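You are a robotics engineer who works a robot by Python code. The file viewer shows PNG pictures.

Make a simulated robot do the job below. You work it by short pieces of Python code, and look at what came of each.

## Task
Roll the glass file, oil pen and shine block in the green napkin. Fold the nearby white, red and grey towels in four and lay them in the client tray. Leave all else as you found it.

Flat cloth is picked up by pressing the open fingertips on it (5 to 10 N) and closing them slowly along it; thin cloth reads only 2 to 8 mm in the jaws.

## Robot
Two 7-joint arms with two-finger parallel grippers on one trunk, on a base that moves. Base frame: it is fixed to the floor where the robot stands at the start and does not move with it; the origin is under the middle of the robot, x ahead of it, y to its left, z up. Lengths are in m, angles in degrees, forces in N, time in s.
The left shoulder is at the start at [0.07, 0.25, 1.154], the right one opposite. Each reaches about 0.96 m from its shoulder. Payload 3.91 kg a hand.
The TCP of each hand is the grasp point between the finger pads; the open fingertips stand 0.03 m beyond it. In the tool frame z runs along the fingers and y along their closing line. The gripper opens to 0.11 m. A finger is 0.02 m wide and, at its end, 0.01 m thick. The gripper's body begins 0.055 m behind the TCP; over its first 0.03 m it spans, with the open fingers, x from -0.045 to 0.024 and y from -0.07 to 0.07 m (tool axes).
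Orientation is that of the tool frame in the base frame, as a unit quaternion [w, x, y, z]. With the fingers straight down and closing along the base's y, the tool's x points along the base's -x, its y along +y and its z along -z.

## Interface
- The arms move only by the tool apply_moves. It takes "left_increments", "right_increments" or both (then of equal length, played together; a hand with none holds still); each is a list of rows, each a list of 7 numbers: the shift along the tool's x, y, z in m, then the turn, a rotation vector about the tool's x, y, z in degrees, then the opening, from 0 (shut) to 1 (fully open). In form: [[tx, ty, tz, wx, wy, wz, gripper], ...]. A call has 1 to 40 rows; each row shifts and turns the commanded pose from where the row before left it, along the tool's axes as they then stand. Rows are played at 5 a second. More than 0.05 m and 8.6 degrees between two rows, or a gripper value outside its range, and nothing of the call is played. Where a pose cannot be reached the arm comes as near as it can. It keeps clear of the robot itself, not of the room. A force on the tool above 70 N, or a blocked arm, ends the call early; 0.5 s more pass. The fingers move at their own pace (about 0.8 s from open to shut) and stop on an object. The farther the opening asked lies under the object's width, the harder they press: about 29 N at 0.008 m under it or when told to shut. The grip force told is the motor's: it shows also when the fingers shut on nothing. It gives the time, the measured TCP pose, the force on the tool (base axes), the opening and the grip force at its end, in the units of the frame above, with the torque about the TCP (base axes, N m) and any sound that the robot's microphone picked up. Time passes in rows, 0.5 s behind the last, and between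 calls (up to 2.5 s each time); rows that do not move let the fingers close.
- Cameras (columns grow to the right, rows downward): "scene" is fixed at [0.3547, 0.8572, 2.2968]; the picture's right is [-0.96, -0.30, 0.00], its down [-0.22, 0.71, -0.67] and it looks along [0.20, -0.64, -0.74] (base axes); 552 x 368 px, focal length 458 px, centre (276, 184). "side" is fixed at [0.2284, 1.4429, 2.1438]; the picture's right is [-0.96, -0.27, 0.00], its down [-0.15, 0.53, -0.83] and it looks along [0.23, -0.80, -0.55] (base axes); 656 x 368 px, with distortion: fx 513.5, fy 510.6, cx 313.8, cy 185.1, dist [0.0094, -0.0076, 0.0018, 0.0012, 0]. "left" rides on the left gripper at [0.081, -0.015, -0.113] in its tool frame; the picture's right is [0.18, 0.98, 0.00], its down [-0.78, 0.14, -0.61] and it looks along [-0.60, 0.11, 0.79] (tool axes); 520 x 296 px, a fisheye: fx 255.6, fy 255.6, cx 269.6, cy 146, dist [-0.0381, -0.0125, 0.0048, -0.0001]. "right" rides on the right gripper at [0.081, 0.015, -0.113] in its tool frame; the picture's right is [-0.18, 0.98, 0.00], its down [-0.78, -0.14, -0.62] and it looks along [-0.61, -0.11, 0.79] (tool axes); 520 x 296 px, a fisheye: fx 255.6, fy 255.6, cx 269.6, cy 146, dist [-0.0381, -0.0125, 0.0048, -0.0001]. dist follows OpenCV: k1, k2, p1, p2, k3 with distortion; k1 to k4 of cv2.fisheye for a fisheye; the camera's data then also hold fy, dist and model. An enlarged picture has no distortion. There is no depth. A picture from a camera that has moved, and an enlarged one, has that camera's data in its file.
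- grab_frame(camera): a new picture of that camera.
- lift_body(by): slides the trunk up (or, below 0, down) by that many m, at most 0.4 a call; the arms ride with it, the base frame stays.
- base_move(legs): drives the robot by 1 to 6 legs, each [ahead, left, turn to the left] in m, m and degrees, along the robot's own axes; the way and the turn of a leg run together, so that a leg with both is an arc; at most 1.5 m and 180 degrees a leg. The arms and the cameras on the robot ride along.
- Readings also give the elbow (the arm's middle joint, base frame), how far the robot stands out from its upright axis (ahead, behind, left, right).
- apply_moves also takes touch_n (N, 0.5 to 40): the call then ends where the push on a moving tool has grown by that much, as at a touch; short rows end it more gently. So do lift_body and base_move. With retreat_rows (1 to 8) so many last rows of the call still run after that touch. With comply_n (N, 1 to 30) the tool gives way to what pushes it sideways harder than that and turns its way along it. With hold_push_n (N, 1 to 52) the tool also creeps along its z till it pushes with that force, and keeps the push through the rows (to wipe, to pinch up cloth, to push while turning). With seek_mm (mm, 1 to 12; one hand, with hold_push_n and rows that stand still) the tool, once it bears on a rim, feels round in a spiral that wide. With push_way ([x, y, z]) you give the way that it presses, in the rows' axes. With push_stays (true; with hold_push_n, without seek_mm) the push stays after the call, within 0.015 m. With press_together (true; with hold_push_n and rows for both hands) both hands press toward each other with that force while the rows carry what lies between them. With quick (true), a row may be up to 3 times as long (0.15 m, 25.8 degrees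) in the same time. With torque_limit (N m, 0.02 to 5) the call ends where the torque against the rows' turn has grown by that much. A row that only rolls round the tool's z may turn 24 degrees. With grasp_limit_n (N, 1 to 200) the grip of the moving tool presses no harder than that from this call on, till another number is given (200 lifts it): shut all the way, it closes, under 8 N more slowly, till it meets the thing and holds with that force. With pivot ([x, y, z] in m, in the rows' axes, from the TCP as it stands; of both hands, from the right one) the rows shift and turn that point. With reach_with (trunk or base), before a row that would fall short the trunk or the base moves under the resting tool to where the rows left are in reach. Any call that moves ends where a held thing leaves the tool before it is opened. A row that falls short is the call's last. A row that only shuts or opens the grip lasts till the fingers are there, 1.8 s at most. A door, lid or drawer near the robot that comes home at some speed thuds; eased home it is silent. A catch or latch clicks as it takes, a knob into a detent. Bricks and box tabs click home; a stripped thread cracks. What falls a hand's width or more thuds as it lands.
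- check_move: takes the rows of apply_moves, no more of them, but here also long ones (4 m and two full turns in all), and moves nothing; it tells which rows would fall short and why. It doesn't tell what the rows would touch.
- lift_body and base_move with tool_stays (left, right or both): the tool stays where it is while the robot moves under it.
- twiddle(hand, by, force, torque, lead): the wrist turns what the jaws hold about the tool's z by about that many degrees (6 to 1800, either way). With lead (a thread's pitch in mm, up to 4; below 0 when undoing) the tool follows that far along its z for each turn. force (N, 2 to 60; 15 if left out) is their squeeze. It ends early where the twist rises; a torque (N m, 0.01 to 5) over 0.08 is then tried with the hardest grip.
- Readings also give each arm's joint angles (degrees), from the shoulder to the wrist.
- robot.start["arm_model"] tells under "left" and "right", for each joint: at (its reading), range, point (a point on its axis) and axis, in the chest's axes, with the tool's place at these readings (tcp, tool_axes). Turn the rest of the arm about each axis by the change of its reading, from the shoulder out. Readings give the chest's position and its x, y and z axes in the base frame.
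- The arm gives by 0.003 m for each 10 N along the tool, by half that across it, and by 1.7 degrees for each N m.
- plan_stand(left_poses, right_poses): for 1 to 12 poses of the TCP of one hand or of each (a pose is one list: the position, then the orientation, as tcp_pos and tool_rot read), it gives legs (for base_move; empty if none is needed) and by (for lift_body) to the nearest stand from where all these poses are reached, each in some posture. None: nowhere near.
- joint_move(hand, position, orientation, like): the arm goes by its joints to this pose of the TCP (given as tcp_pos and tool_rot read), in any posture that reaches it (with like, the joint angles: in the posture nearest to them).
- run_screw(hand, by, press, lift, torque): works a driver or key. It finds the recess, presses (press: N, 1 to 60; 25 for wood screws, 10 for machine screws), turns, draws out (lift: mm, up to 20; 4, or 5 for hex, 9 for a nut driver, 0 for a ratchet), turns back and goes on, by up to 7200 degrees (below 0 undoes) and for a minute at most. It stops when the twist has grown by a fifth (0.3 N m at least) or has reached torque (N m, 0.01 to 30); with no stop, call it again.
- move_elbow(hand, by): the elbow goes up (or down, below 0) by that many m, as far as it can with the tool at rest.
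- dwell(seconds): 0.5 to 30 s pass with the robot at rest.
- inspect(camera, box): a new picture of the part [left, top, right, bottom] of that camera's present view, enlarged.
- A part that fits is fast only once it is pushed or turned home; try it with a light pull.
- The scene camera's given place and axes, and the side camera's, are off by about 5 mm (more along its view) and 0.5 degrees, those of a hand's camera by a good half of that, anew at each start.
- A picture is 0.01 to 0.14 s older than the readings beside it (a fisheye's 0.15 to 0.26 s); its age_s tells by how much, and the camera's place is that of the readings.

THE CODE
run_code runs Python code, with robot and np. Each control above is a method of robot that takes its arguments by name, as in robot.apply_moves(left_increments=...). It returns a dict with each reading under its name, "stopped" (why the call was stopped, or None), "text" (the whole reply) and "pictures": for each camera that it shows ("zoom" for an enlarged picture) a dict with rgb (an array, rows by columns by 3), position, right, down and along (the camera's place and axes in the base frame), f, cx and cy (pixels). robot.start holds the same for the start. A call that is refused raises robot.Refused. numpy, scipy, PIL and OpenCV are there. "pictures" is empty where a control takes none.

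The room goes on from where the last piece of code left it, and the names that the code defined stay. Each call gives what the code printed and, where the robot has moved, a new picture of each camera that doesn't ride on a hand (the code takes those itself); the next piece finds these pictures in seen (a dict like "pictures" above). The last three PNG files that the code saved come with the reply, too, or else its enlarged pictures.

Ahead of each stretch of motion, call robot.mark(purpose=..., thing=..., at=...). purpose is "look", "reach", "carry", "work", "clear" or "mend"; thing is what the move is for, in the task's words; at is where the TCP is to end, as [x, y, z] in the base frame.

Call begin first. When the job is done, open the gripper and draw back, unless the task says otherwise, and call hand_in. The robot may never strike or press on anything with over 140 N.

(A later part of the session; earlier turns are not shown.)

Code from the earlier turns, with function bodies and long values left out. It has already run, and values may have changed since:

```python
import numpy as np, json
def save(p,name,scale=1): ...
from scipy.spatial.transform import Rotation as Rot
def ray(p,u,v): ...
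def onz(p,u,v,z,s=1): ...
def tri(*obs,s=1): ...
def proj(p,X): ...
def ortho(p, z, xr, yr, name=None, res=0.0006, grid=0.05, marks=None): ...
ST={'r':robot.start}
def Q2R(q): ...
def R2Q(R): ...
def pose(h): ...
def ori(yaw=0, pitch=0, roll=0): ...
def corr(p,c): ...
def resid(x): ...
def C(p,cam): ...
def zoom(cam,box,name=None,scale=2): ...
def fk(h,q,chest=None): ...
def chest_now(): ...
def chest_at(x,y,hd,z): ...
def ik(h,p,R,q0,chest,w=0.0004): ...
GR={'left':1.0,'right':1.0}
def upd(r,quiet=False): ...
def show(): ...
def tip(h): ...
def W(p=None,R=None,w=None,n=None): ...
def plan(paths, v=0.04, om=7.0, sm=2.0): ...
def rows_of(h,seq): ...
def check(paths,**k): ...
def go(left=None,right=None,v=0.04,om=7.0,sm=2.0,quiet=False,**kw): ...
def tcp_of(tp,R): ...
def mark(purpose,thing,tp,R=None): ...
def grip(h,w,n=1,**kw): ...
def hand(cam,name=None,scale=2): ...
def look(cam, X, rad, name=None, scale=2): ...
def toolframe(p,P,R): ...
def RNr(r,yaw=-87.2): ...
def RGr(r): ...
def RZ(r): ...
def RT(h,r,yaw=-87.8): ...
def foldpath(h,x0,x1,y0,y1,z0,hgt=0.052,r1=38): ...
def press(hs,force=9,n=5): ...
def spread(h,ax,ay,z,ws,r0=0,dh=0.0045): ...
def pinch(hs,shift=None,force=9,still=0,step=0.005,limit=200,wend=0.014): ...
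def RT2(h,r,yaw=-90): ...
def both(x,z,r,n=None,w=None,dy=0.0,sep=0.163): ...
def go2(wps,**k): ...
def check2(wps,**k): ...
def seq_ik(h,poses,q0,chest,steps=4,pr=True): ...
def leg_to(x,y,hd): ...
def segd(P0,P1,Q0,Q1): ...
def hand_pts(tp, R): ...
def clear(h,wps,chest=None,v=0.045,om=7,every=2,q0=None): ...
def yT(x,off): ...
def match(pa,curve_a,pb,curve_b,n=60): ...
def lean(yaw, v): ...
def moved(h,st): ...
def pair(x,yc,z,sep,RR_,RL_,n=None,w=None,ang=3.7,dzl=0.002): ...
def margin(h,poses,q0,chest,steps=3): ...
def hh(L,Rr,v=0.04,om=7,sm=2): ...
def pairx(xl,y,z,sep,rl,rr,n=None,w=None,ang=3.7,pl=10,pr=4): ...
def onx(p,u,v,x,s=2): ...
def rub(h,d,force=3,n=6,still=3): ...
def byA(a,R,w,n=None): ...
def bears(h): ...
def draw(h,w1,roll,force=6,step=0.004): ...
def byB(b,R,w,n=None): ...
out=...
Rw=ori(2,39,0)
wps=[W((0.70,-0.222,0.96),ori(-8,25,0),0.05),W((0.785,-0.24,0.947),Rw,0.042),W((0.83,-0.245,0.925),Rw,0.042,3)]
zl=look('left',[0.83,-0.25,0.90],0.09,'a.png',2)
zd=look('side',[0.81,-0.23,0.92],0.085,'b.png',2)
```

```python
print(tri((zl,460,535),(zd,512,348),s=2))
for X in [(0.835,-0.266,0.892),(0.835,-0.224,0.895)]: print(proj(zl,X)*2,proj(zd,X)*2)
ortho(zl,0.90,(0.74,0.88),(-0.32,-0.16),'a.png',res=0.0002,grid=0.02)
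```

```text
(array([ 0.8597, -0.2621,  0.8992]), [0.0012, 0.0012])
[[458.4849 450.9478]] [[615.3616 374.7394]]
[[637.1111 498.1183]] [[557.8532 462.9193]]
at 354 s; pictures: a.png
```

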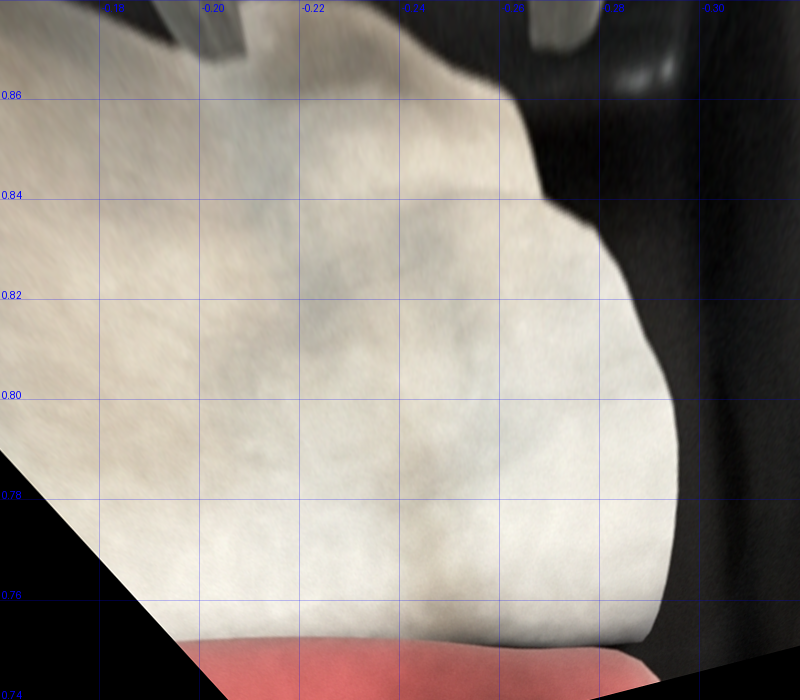

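```python
Rw2=lean(2,[np.sin(np.radians(38)),0.045,-np.cos(np.radians(38))]);print(Rw2.as_matrix().round(3))
Rw2=Rot.from_euler('x',1.5,degrees=True)*ori(2,38,0);print(Rw2.as_matrix().round(3))
go(left=[W((0.842,-0.2405,0.912),Rw2,0.04,2),W((0.843,-0.2395,0.902),Rw2,0.039,2)],sm=1.5,quiet=True)
rub('left',[0,0,0],force=8,still=5);bears('left')
zl=look('left',[0.83,-0.25,0.90],0.07,'a.png',2)
zd=look('side',[0.82,-0.23,0.91],0.06,'b.png',2)
```

```text
[[-0.787 -0.043  0.615]
 [-0.019  0.999  0.045]
 [-0.616  0.023 -0.787]]
[[-0.788 -0.035  0.615]
 [-0.011  0.999  0.042]
 [-0.616  0.026 -0.787]]
t 356.1 stopped None base [-0.0468, -0.2755, -4.6] chest z 1.1892
left tip [ 0.8426 -0.2398  0.903 ] z [ 0.62  0.04 -0.79] y [-0.04  1.    0.03] F [-1.3, -0.1, 6.8] w 0.0385 gf 0.0 q [80.2, 12.7, -89.1, 53.9, 50.0, -60.9, 58.3] elb [0.4359, 0.0041, 1.1229]
right tip [ 0.2569 -0.7102  1.0483] z [ 0.36  0.51 -0.78] y [ 0.88 -0.48  0.09] F [0.2, -0.1, -0.1] w 0.04 gf 0.0 q [104.6, 116.3, -93.5, 134.0, -62.1, 72.5, -51.4] elb [-0.1799, -0.886, 1.148]
  > left joints allow a turn about the tool's z of: [240.0, -160.0]
F [-3.181   0.1208 -6.1487] T [-0.167  -0.0761  0.0907] bears y=0.0266 x=0.0031
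at 356 s; pictures: scene, side, a.png, b.png
```

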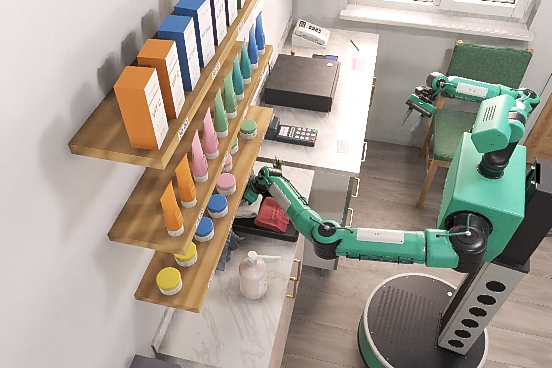

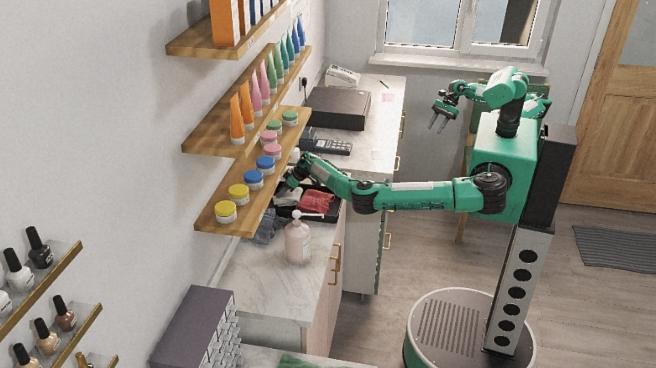

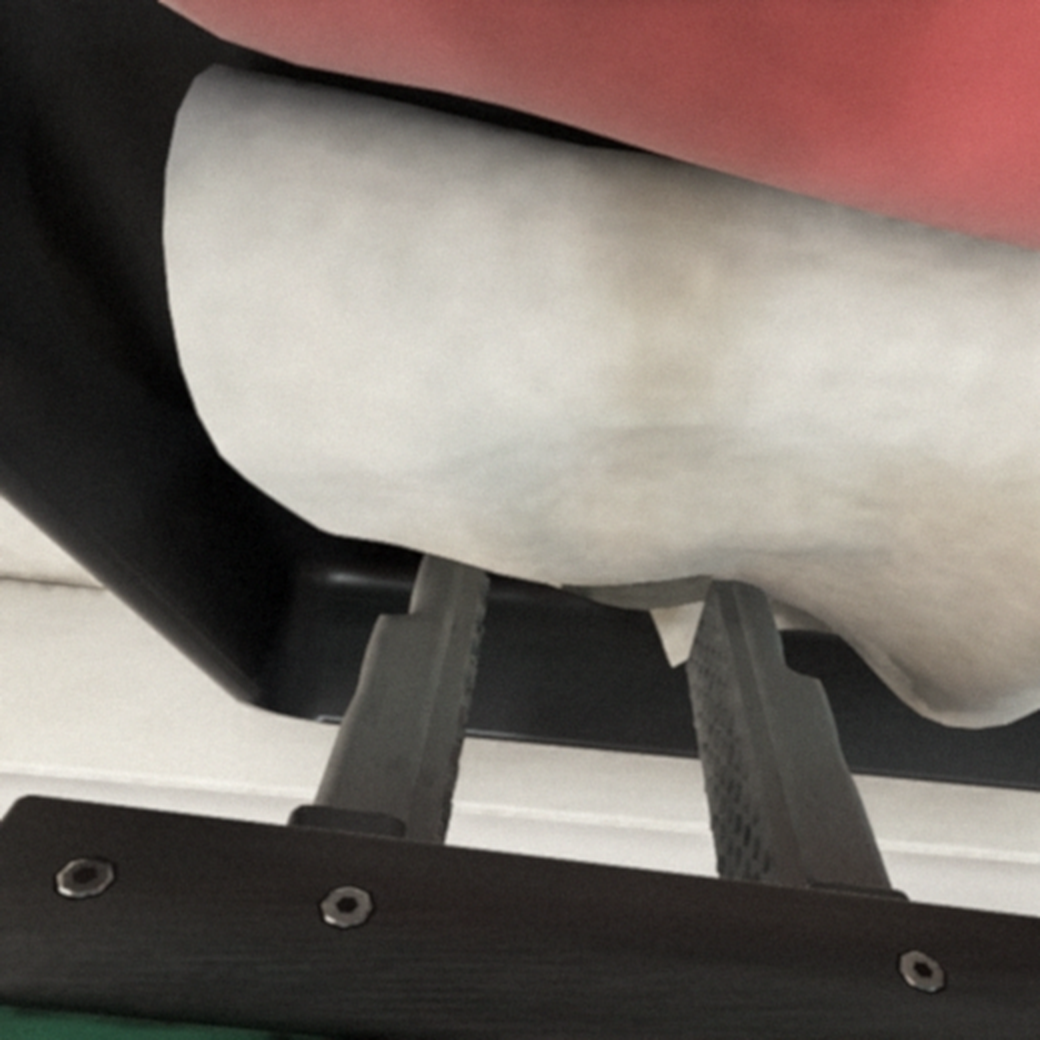

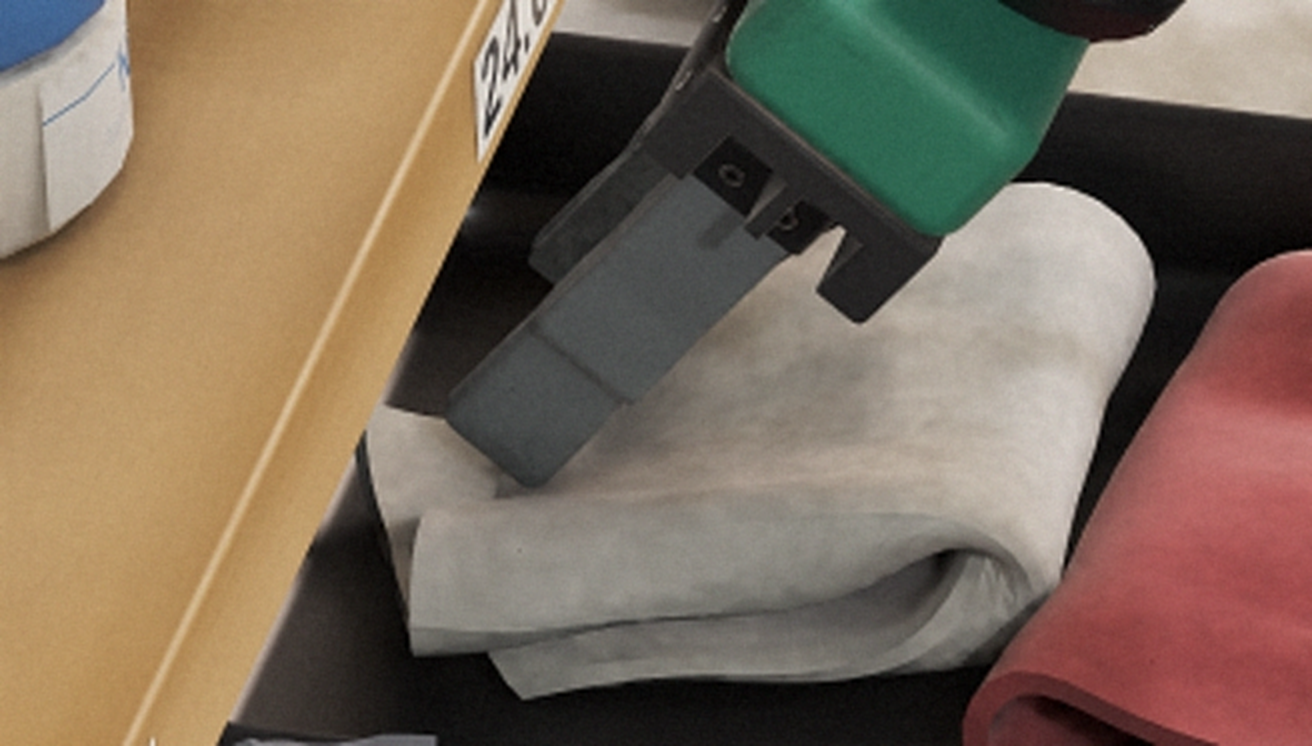

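```python
def tilt(h,axis,deg,pivot,force=8,n=2,still=2):
    p,R=pose(h);a=[float(x) for x in R.inv().apply(np.array(axis,float))*deg/n];pw=[float(x) for x in R.inv().apply([0,0,-1])];g=GR[h]
    r=robot.apply_moves(hold_push_n=force,push_way=pw,pivot=list(pivot),**{h+'_increments':[[0,0,0]+a+[g]]*n+[[0,0,0,0,0,0,g]]*still});upd(r);bears(h)
tilt('left',[1,0.035,0],5,[0.008,0.023,0.03])
zl=look('left',[0.83,-0.25,0.90],0.07,'a.png',2)
```

```text
t 357.1 stopped None base [-0.0468, -0.2755, -4.6] chest z 1.1892
left tip [ 0.8424 -0.2403  0.9014] z [ 0.62  0.11 -0.78] y [-0.03  0.99  0.12] F [0.2, -0.9, 7.7] w 0.0385 gf 0.5 q [80.7, 10.6, -90.7, 51.9, 48.5, -63.4, 57.0] elb [0.4369, -0.0111, 1.125]
right tip [ 0.257  -0.7102  1.0484] z [ 0.36  0.51 -0.78] y [ 0.88 -0.48  0.09] F [0.2, -0.1, 0.0] w 0.04 gf 0.1 q [104.6, 116.3, -93.4, 134.0, -62.1, 72.5, -51.3] elb [-0.1799, -0.886, 1.148]
  > left joints allow a turn about the tool's z of: [230.0, -160.0]
F [-4.9334 -0.013  -5.9835] T [-0.1379 -0.0314  0.0656] bears y=0.0231 x=0.0195
at 357 s; pictures: scene, side, a.png
```

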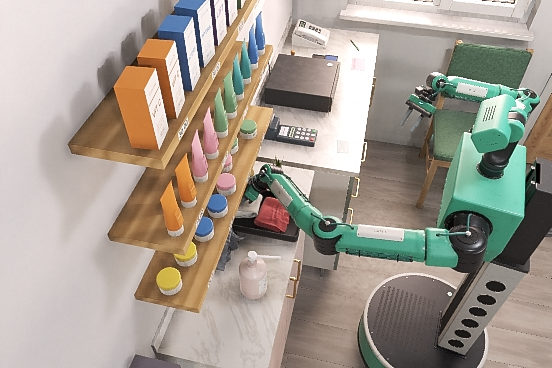

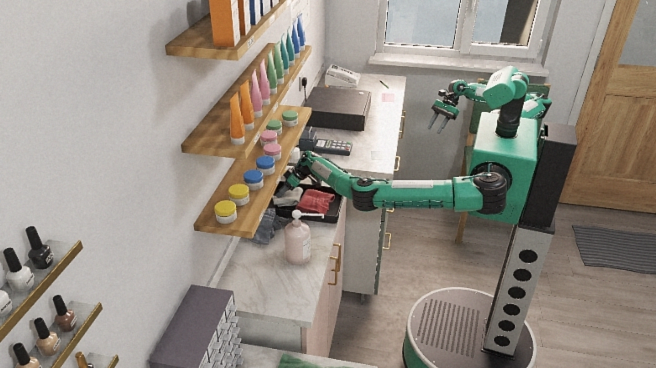

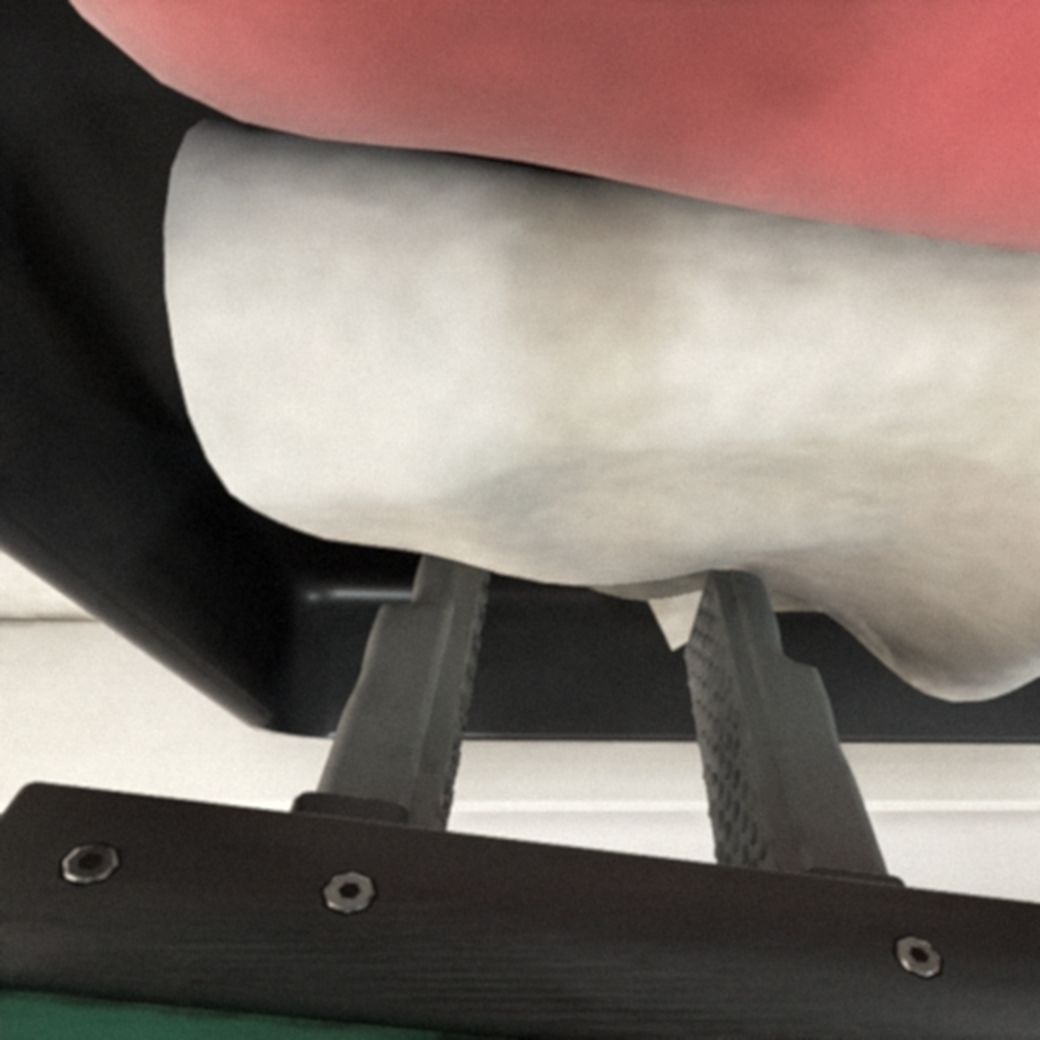

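```python
tilt('left',[1,0.035,0],4,[0.008,0.023,0.03],force=9)
zl=look('left',[0.83,-0.25,0.90],0.07,'a.png',2)
zd=look('side',[0.82,-0.23,0.91],0.06,'b.png',2)
```

```text
t 358.1 stopped None base [-0.0468, -0.2755, -4.6] chest z 1.1892
left tip [ 0.8424 -0.241   0.9014] z [ 0.62  0.16 -0.77] y [-0.03  0.98  0.18] F [-0.6, -0.7, 9.7] w 0.0386 gf 0.2 q [81.0, 8.9, -91.9, 50.2, 47.4, -65.3, 55.7] elb [0.4379, -0.0231, 1.1271]
right tip [ 0.2569 -0.7102  1.0485] z [ 0.36  0.51 -0.78] y [ 0.88 -0.48  0.09] F [0.1, -0.1, -0.1] w 0.04 gf 0.1 q [104.6, 116.3, -93.5, 134.0, -62.1, 72.4, -51.3] elb [-0.1799, -0.886, 1.148]
  > left joints allow a turn about the tool's z of: [230.0, -160.0]
F [-5.5268  1.0906 -7.9501] T [ 0.0331 -0.0498 -0.025 ] bears y=-0.0083 x=0.0146
at 358 s; pictures: scene, side, a.png, b.png
```

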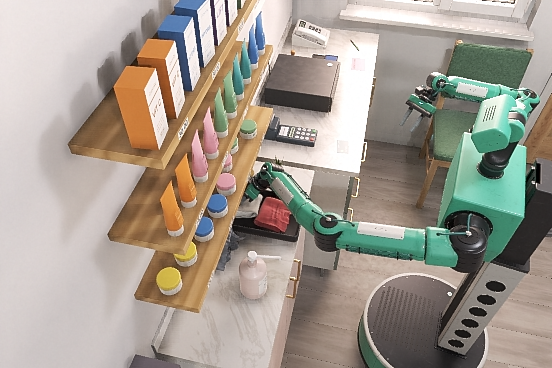

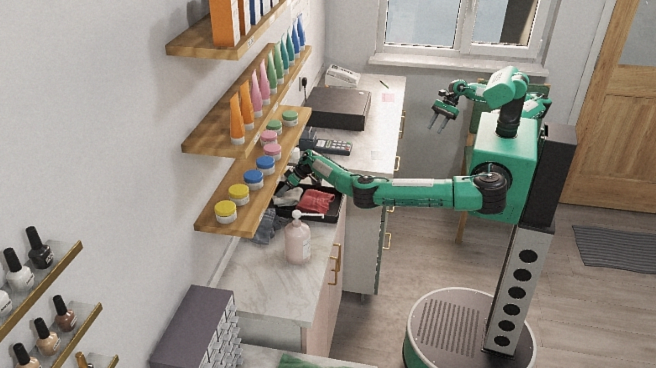

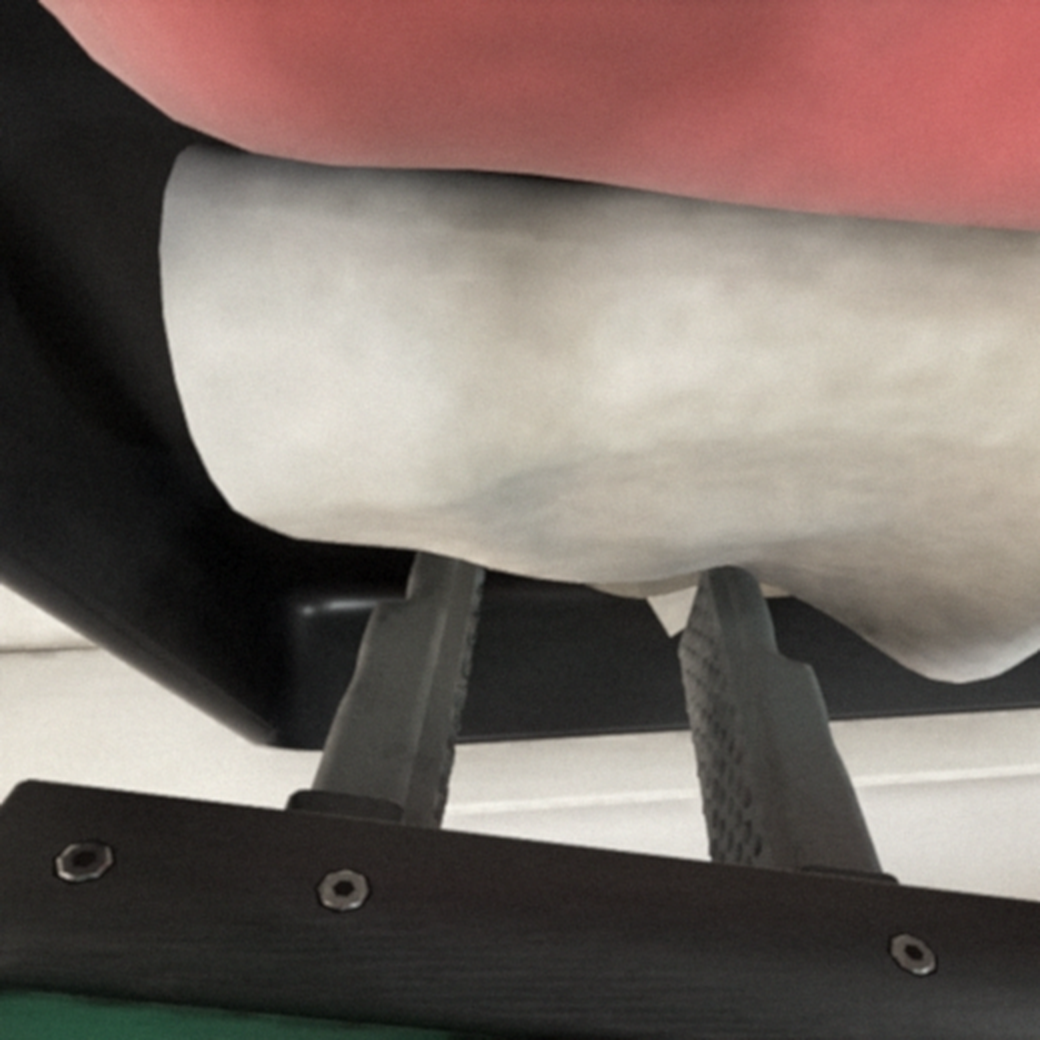

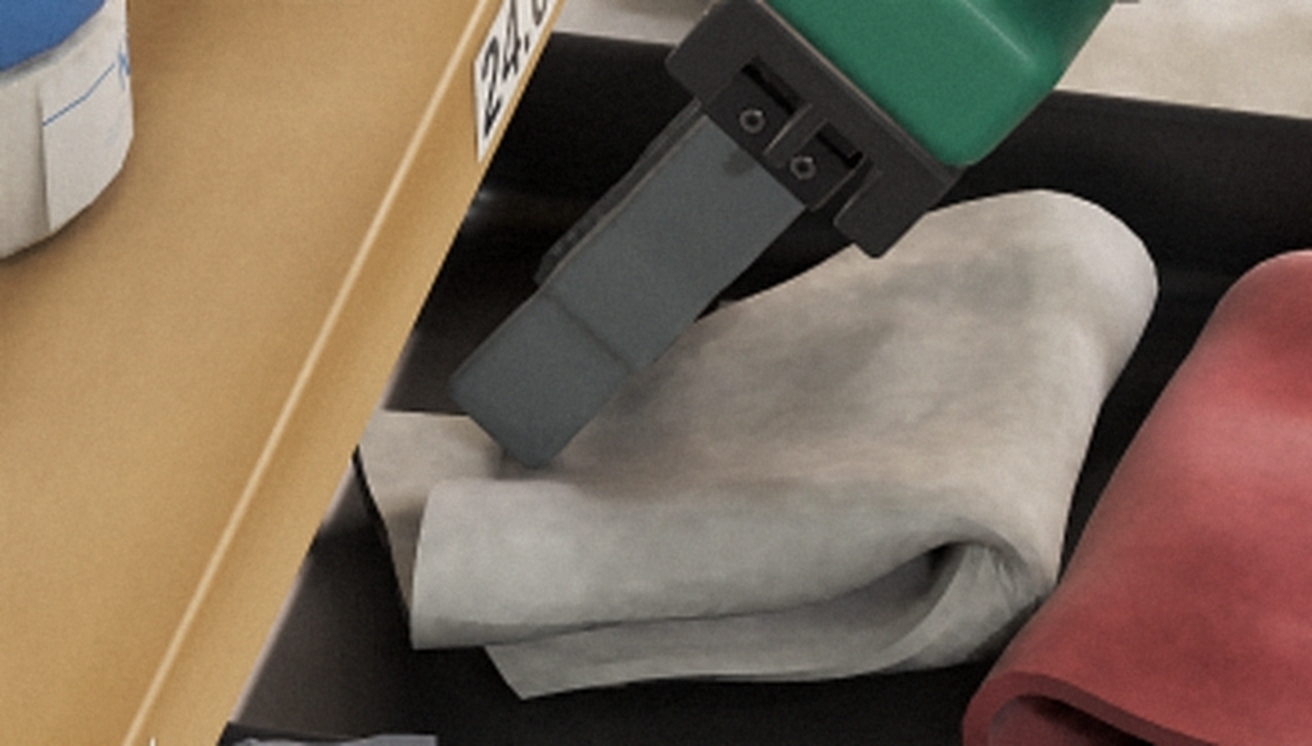

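```python
p,R=pose('left');pw=[float(x) for x in R.inv().apply([0,0,-1])];n=6;g0=GR['left'];ge=0.013/0.11
a=[float(x) for x in R.inv().apply(np.array([1,0.035,0]))*1.0]
rows=[[0,0,0]+a+[g0+(ge-g0)*(i+1)/n] for i in range(n)]+[[0,0,0,0,0,0,0]]*2
r=robot.apply_moves(left_increments=rows,hold_push_n=8,push_way=pw,pivot=[0.008,0,0.03],grasp_limit_n=200);GR['left']=0.0;upd(r)
zl=look('left',[0.83,-0.25,0.90],0.07,'a.png',2)
zd=look('side',[0.82,-0.23,0.91],0.06,'b.png',2)
```

```text
t 364.7 stopped None base [-0.0468, -0.2755, -4.6] chest z 1.1894
left tip [ 0.8431 -0.2405  0.9013] z [ 0.61  0.25 -0.75] y [-0.03  0.96  0.29] F [1.3, -0.1, 7.7] w 0.0066 gf 10.8 q [81.5, 6.0, -93.9, 46.9, 45.9, -68.5, 53.5] elb [0.4391, -0.044, 1.129]
right tip [ 0.2572 -0.7103  1.0485] z [ 0.36  0.51 -0.78] y [ 0.88 -0.48  0.09] F [0.2, -0.2, 0.0] w 0.04 gf 0.1 q [104.6, 116.3, -93.4, 134.0, -62.1, 72.5, -51.3] elb [-0.181, -0.8861, 1.1479]
  > left joints allow a turn about the tool's z of: [230.0, -130.0]
at 365 s; pictures: scene, side, a.png, b.png
```

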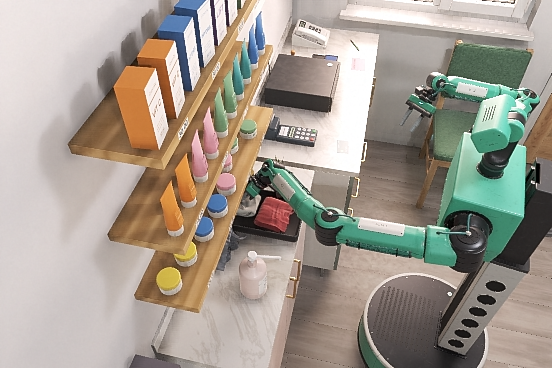

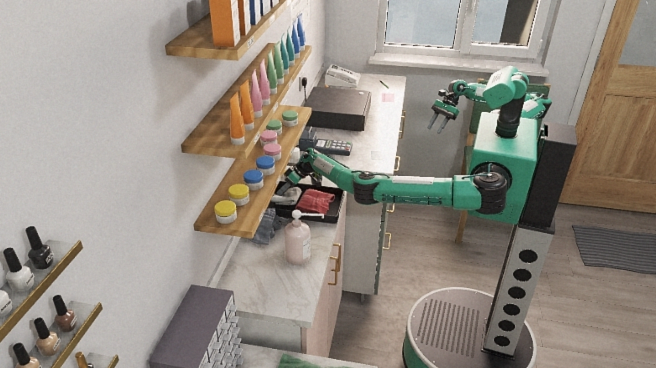

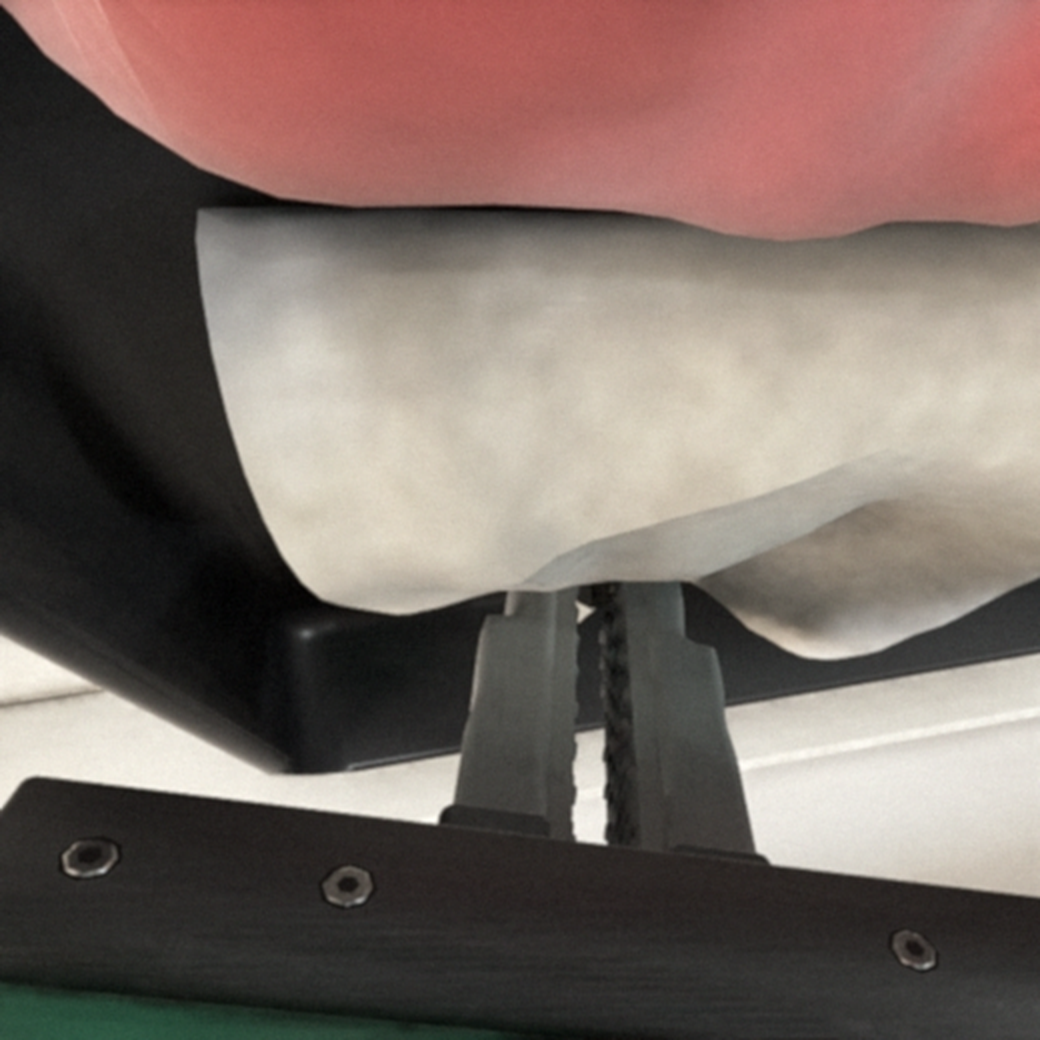

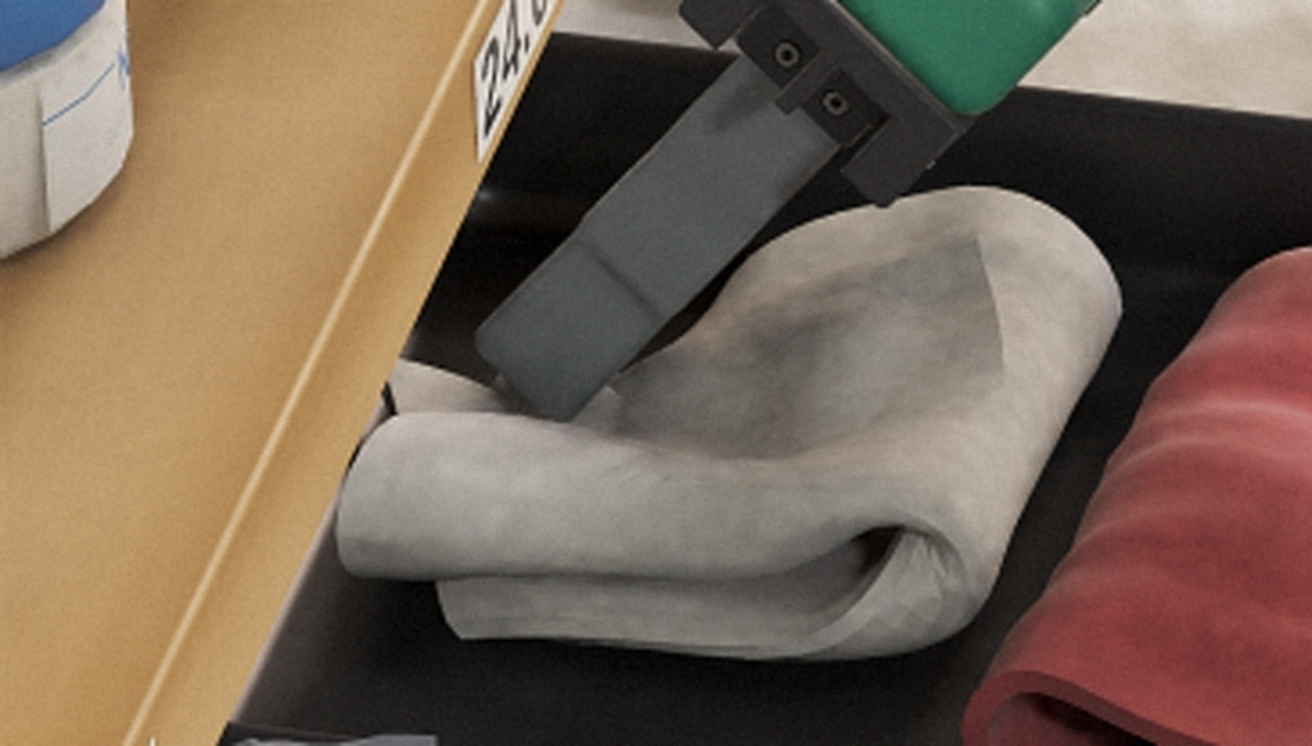

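```python
look('scene',[0.72,-0.35,0.98],0.12,'c.png',2)
out=[W((0.832,-0.238,0.93),Rot.from_euler('x',6,degrees=True)*ori(2,44,0),n=3),W((0.805,-0.232,0.99),ori(0,55,0)),W((0.755,-0.222,1.07),ori(-8,58,0))]
clear('left',out)
mark('mend','white towel',(0.755,-0.222,1.07),ori(-8,58,0))
go(left=out,v=0.03)
zd=look('side',[0.77,-0.23,0.97],0.15,'a.png',2)
zs=look('scene',[0.75,-0.23,0.97],0.15,'b.png',2)
```

```text
end q [ 87.  33. -87.  95.  35. -65.  70.] joint margin 29.0
   nozzle (np.float64(0.074), 'fore', 4, array([0.429, 0.051, 1.138]))
   lotion (np.float64(0.154), 'fore', 4, array([0.429, 0.051, 1.138]))
   shelf (np.float64(0.033), 'hand', 8, array([0.404, 0.135, 1.176]))
   plant (np.float64(0.014), 'fore', 0, array([ 0.438, -0.043,  1.129]))
   roll (np.float64(0.443), 'upper', 8, array([0.404, 0.135, 1.176]))
   counter (np.float64(0.097), 'hand', 0, array([ 0.438, -0.043,  1.129]))
   chest (np.float64(0.417), 'upper', 8, array([0.404, 0.135, 1.176]))
   rim (np.float64(0.073), 'hand', 4, array([0.429, 0.051, 1.138]))
t 367.4 stopped None base [-0.0468, -0.2755, -4.6] chest z 1.188
left tip [ 0.7549 -0.221   1.0659] z [ 0.84 -0.12 -0.54] y [ 0.13  0.99 -0.01] F [0.4, -0.1, -0.5] w 0.0038 gf 29.2 q [88.7, 32.9, -88.5, 95.2, 35.8, -64.7, 71.8] elb [0.404, 0.1379, 1.181]
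right tip [ 0.2575 -0.7105  1.0481] z [ 0.35  0.51 -0.78] y [ 0.88 -0.47  0.09] F [0.1, 0.0, 0.2] w 0.04 gf 0.1 q [104.6, 116.4, -93.3, 133.9, -62.0, 72.7, -51.4] elb [-0.1811, -0.8862, 1.1469]
  > left joints allow a turn about the tool's z of: [280.0, -170.0]
at 369 s; pictures: scene, side, c.png, a.png, b.png
```

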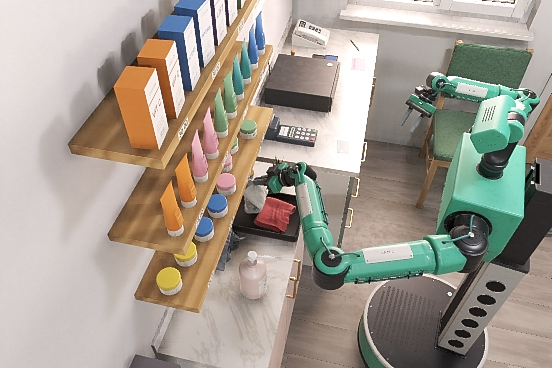

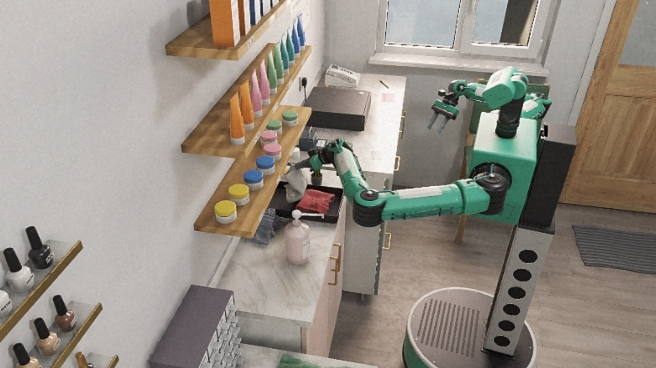

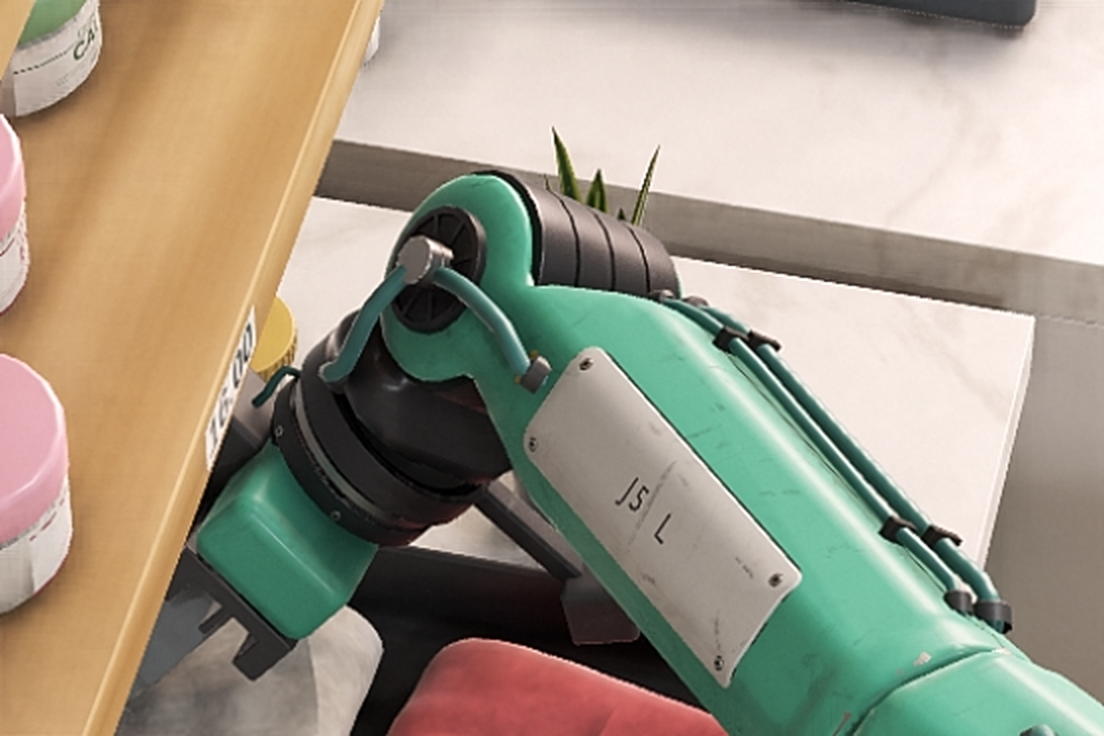

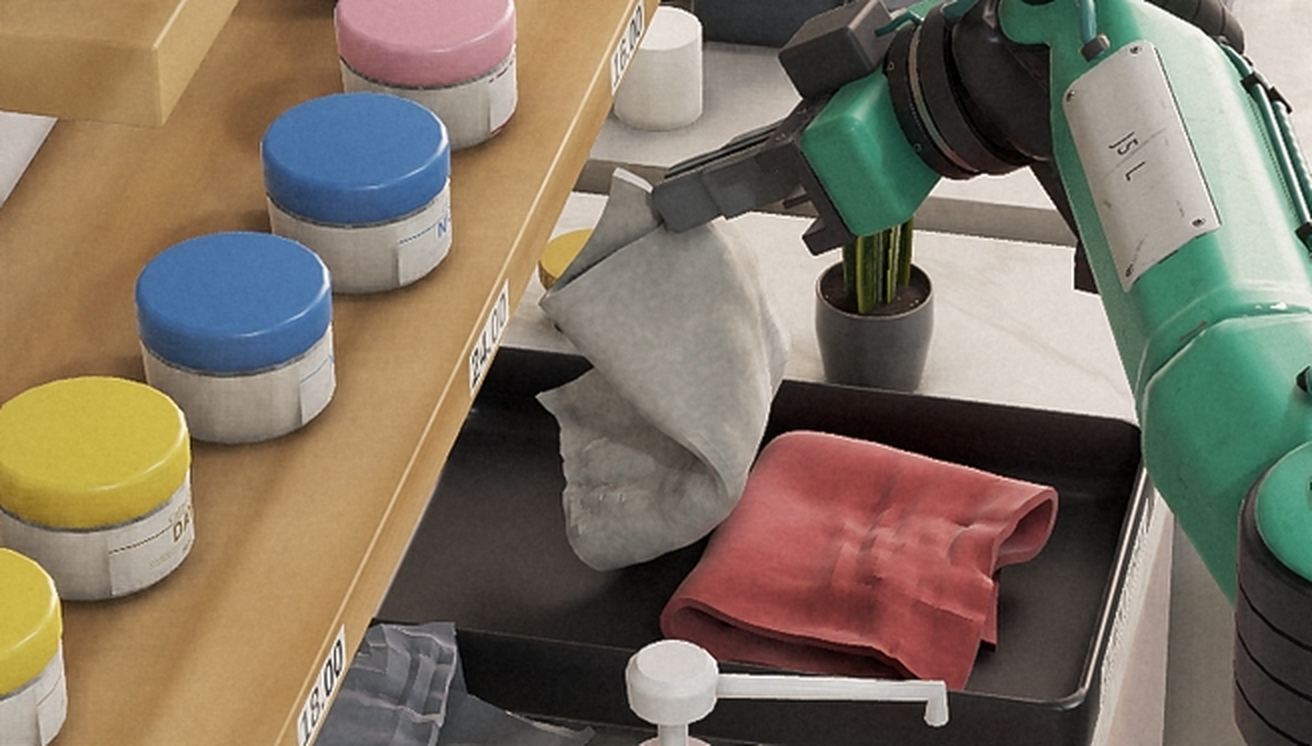

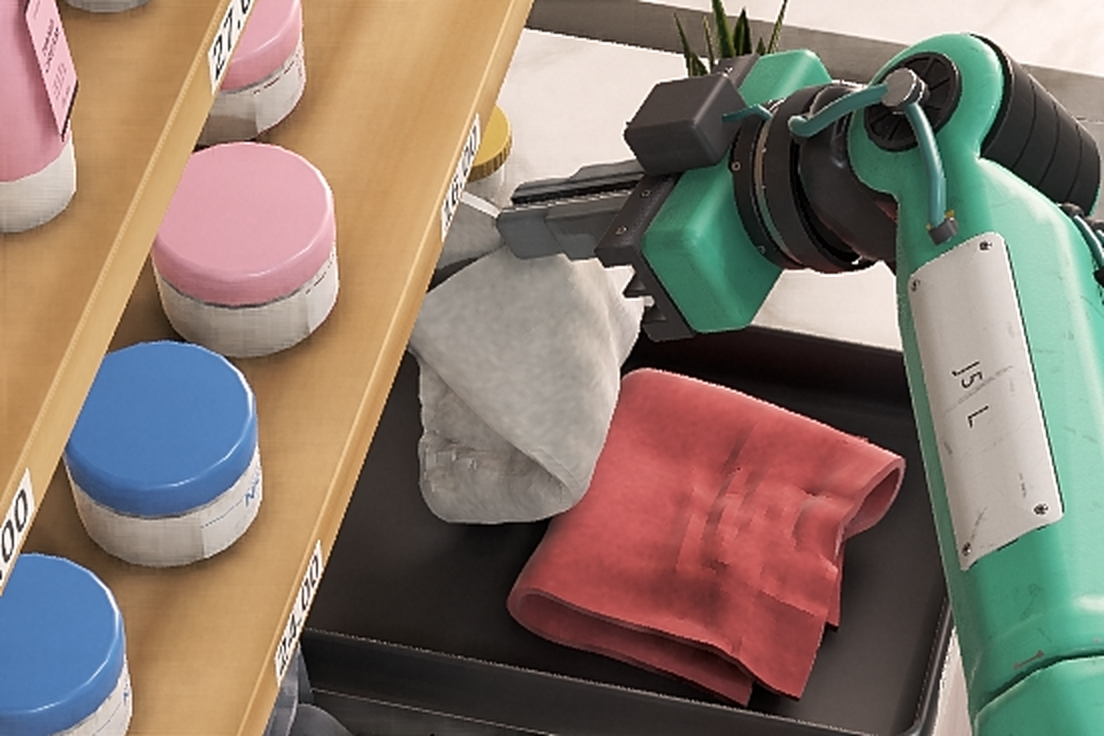

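```python
M=(-0.05,0.33,25.0)
def relto(tp,R,a,b):
    Rz=Rot.from_euler('z',b[2]-a[2],degrees=True);return Rz.apply(np.array(tp)-[a[0],a[1],0])+[b[0],b[1],0],Rz*R
here=ST['r']['robot x, y, heading']
tpM,RM=np.array([0.45,0.60,1.20]),ori(-15,40,0)
tp4,R4=relto(tpM,RM,M,here);print(tp4,R4.as_matrix().round(2))
out=[W((0.70,-0.215,1.13),ori(-14,58,0)),W((0.64,-0.21,1.19),ori(-25,52,0)),W(tp4,R4)]
clear('left',out);check({'left':out},v=0.035)
```

```text
[ 0.5213 -0.2877  1.2   ] [[-0.55  0.7   0.46]
 [ 0.54  0.71 -0.45]
 [-0.64  0.   -0.77]]
end q [104.  38. -77. 116.  83. -74.  42.] joint margin 28.0
   nozzle (np.float64(0.097), 'fore', 0, array([0.402, 0.141, 1.184]))
   lotion (np.float64(0.188), 'fore', 0, array([0.402, 0.141, 1.184]))
   shelf (np.float64(0.035), 'hand', 0, array([0.402, 0.141, 1.184]))
   plant (np.float64(0.125), 'hand', 0, array([0.402, 0.141, 1.184]))
   roll (np.float64(0.446), 'upper', 0, array([0.402, 0.141, 1.184]))
   counter (np.float64(0.168), 'hand', 0, array([0.402, 0.141, 1.184]))
   chest (np.float64(0.417), 'upper', 0, array([0.402, 0.141, 1.184]))
   rim (np.float64(0.131), 'hand', 0, array([0.402, 0.141, 1.184]))
11 rows: every row is in reach
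at 369 s; pictures: scene, side
```

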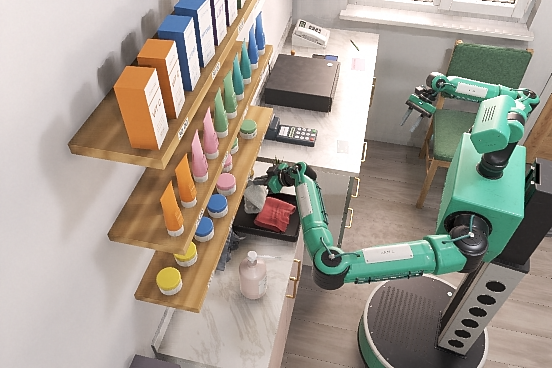

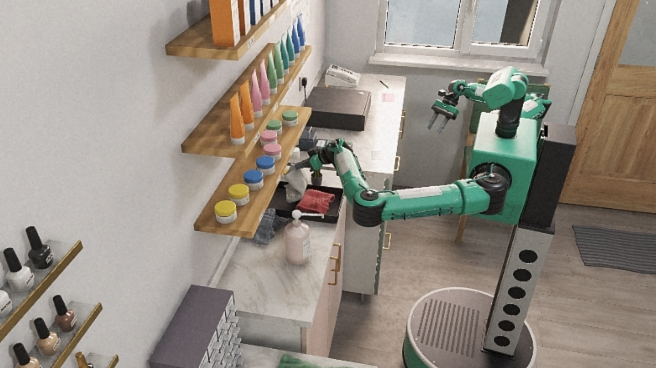

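```python
tpM,RM=np.array([0.39,0.56,1.20]),ori(-15,40,0)
tp4,R4=relto(tpM,RM,M,here);print(tp4)
out=[W((0.70,-0.215,1.13),ori(-14,58,0)),W((0.635,-0.215,1.19),ori(-25,52,0)),W(tp4,R4)]
mark('mend','white towel',tp4,R4)
go(left=out,v=0.035)
zd=look('side',tp4-[0,0,0.1],0.17,'a.png',2)
zs=look('scene',tp4-[0,0,0.1],0.17,'b.png',2)
hand('left','c.png',2)
```

```text
[ 0.4494 -0.2929  1.2   ]
t 371.8 stopped None base [-0.0468, -0.2755, -4.6] chest z 1.1891
left tip [ 0.4488 -0.2911  1.1989] z [ 0.46 -0.45 -0.76] y [0.71 0.71 0.  ] F [0.9, 0.0, -0.2] w 0.0034 gf 28.9 q [107.2, 38.0, -76.3, 126.3, 83.7, -75.8, 53.0] elb [0.3711, 0.1722, 1.29]
right tip [ 0.2575 -0.7102  1.0482] z [ 0.35  0.51 -0.78] y [ 0.88 -0.47  0.09] F [0.2, -0.1, 0.1] w 0.04 gf 0.2 q [104.6, 116.3, -93.5, 133.9, -62.1, 72.5, -51.4] elb [-0.18, -0.8859, 1.1477]
  > left joints allow a turn about the tool's z of: [220.0, -120.0]
at 374 s; pictures: scene, side, a.png, b.png, c.png
```

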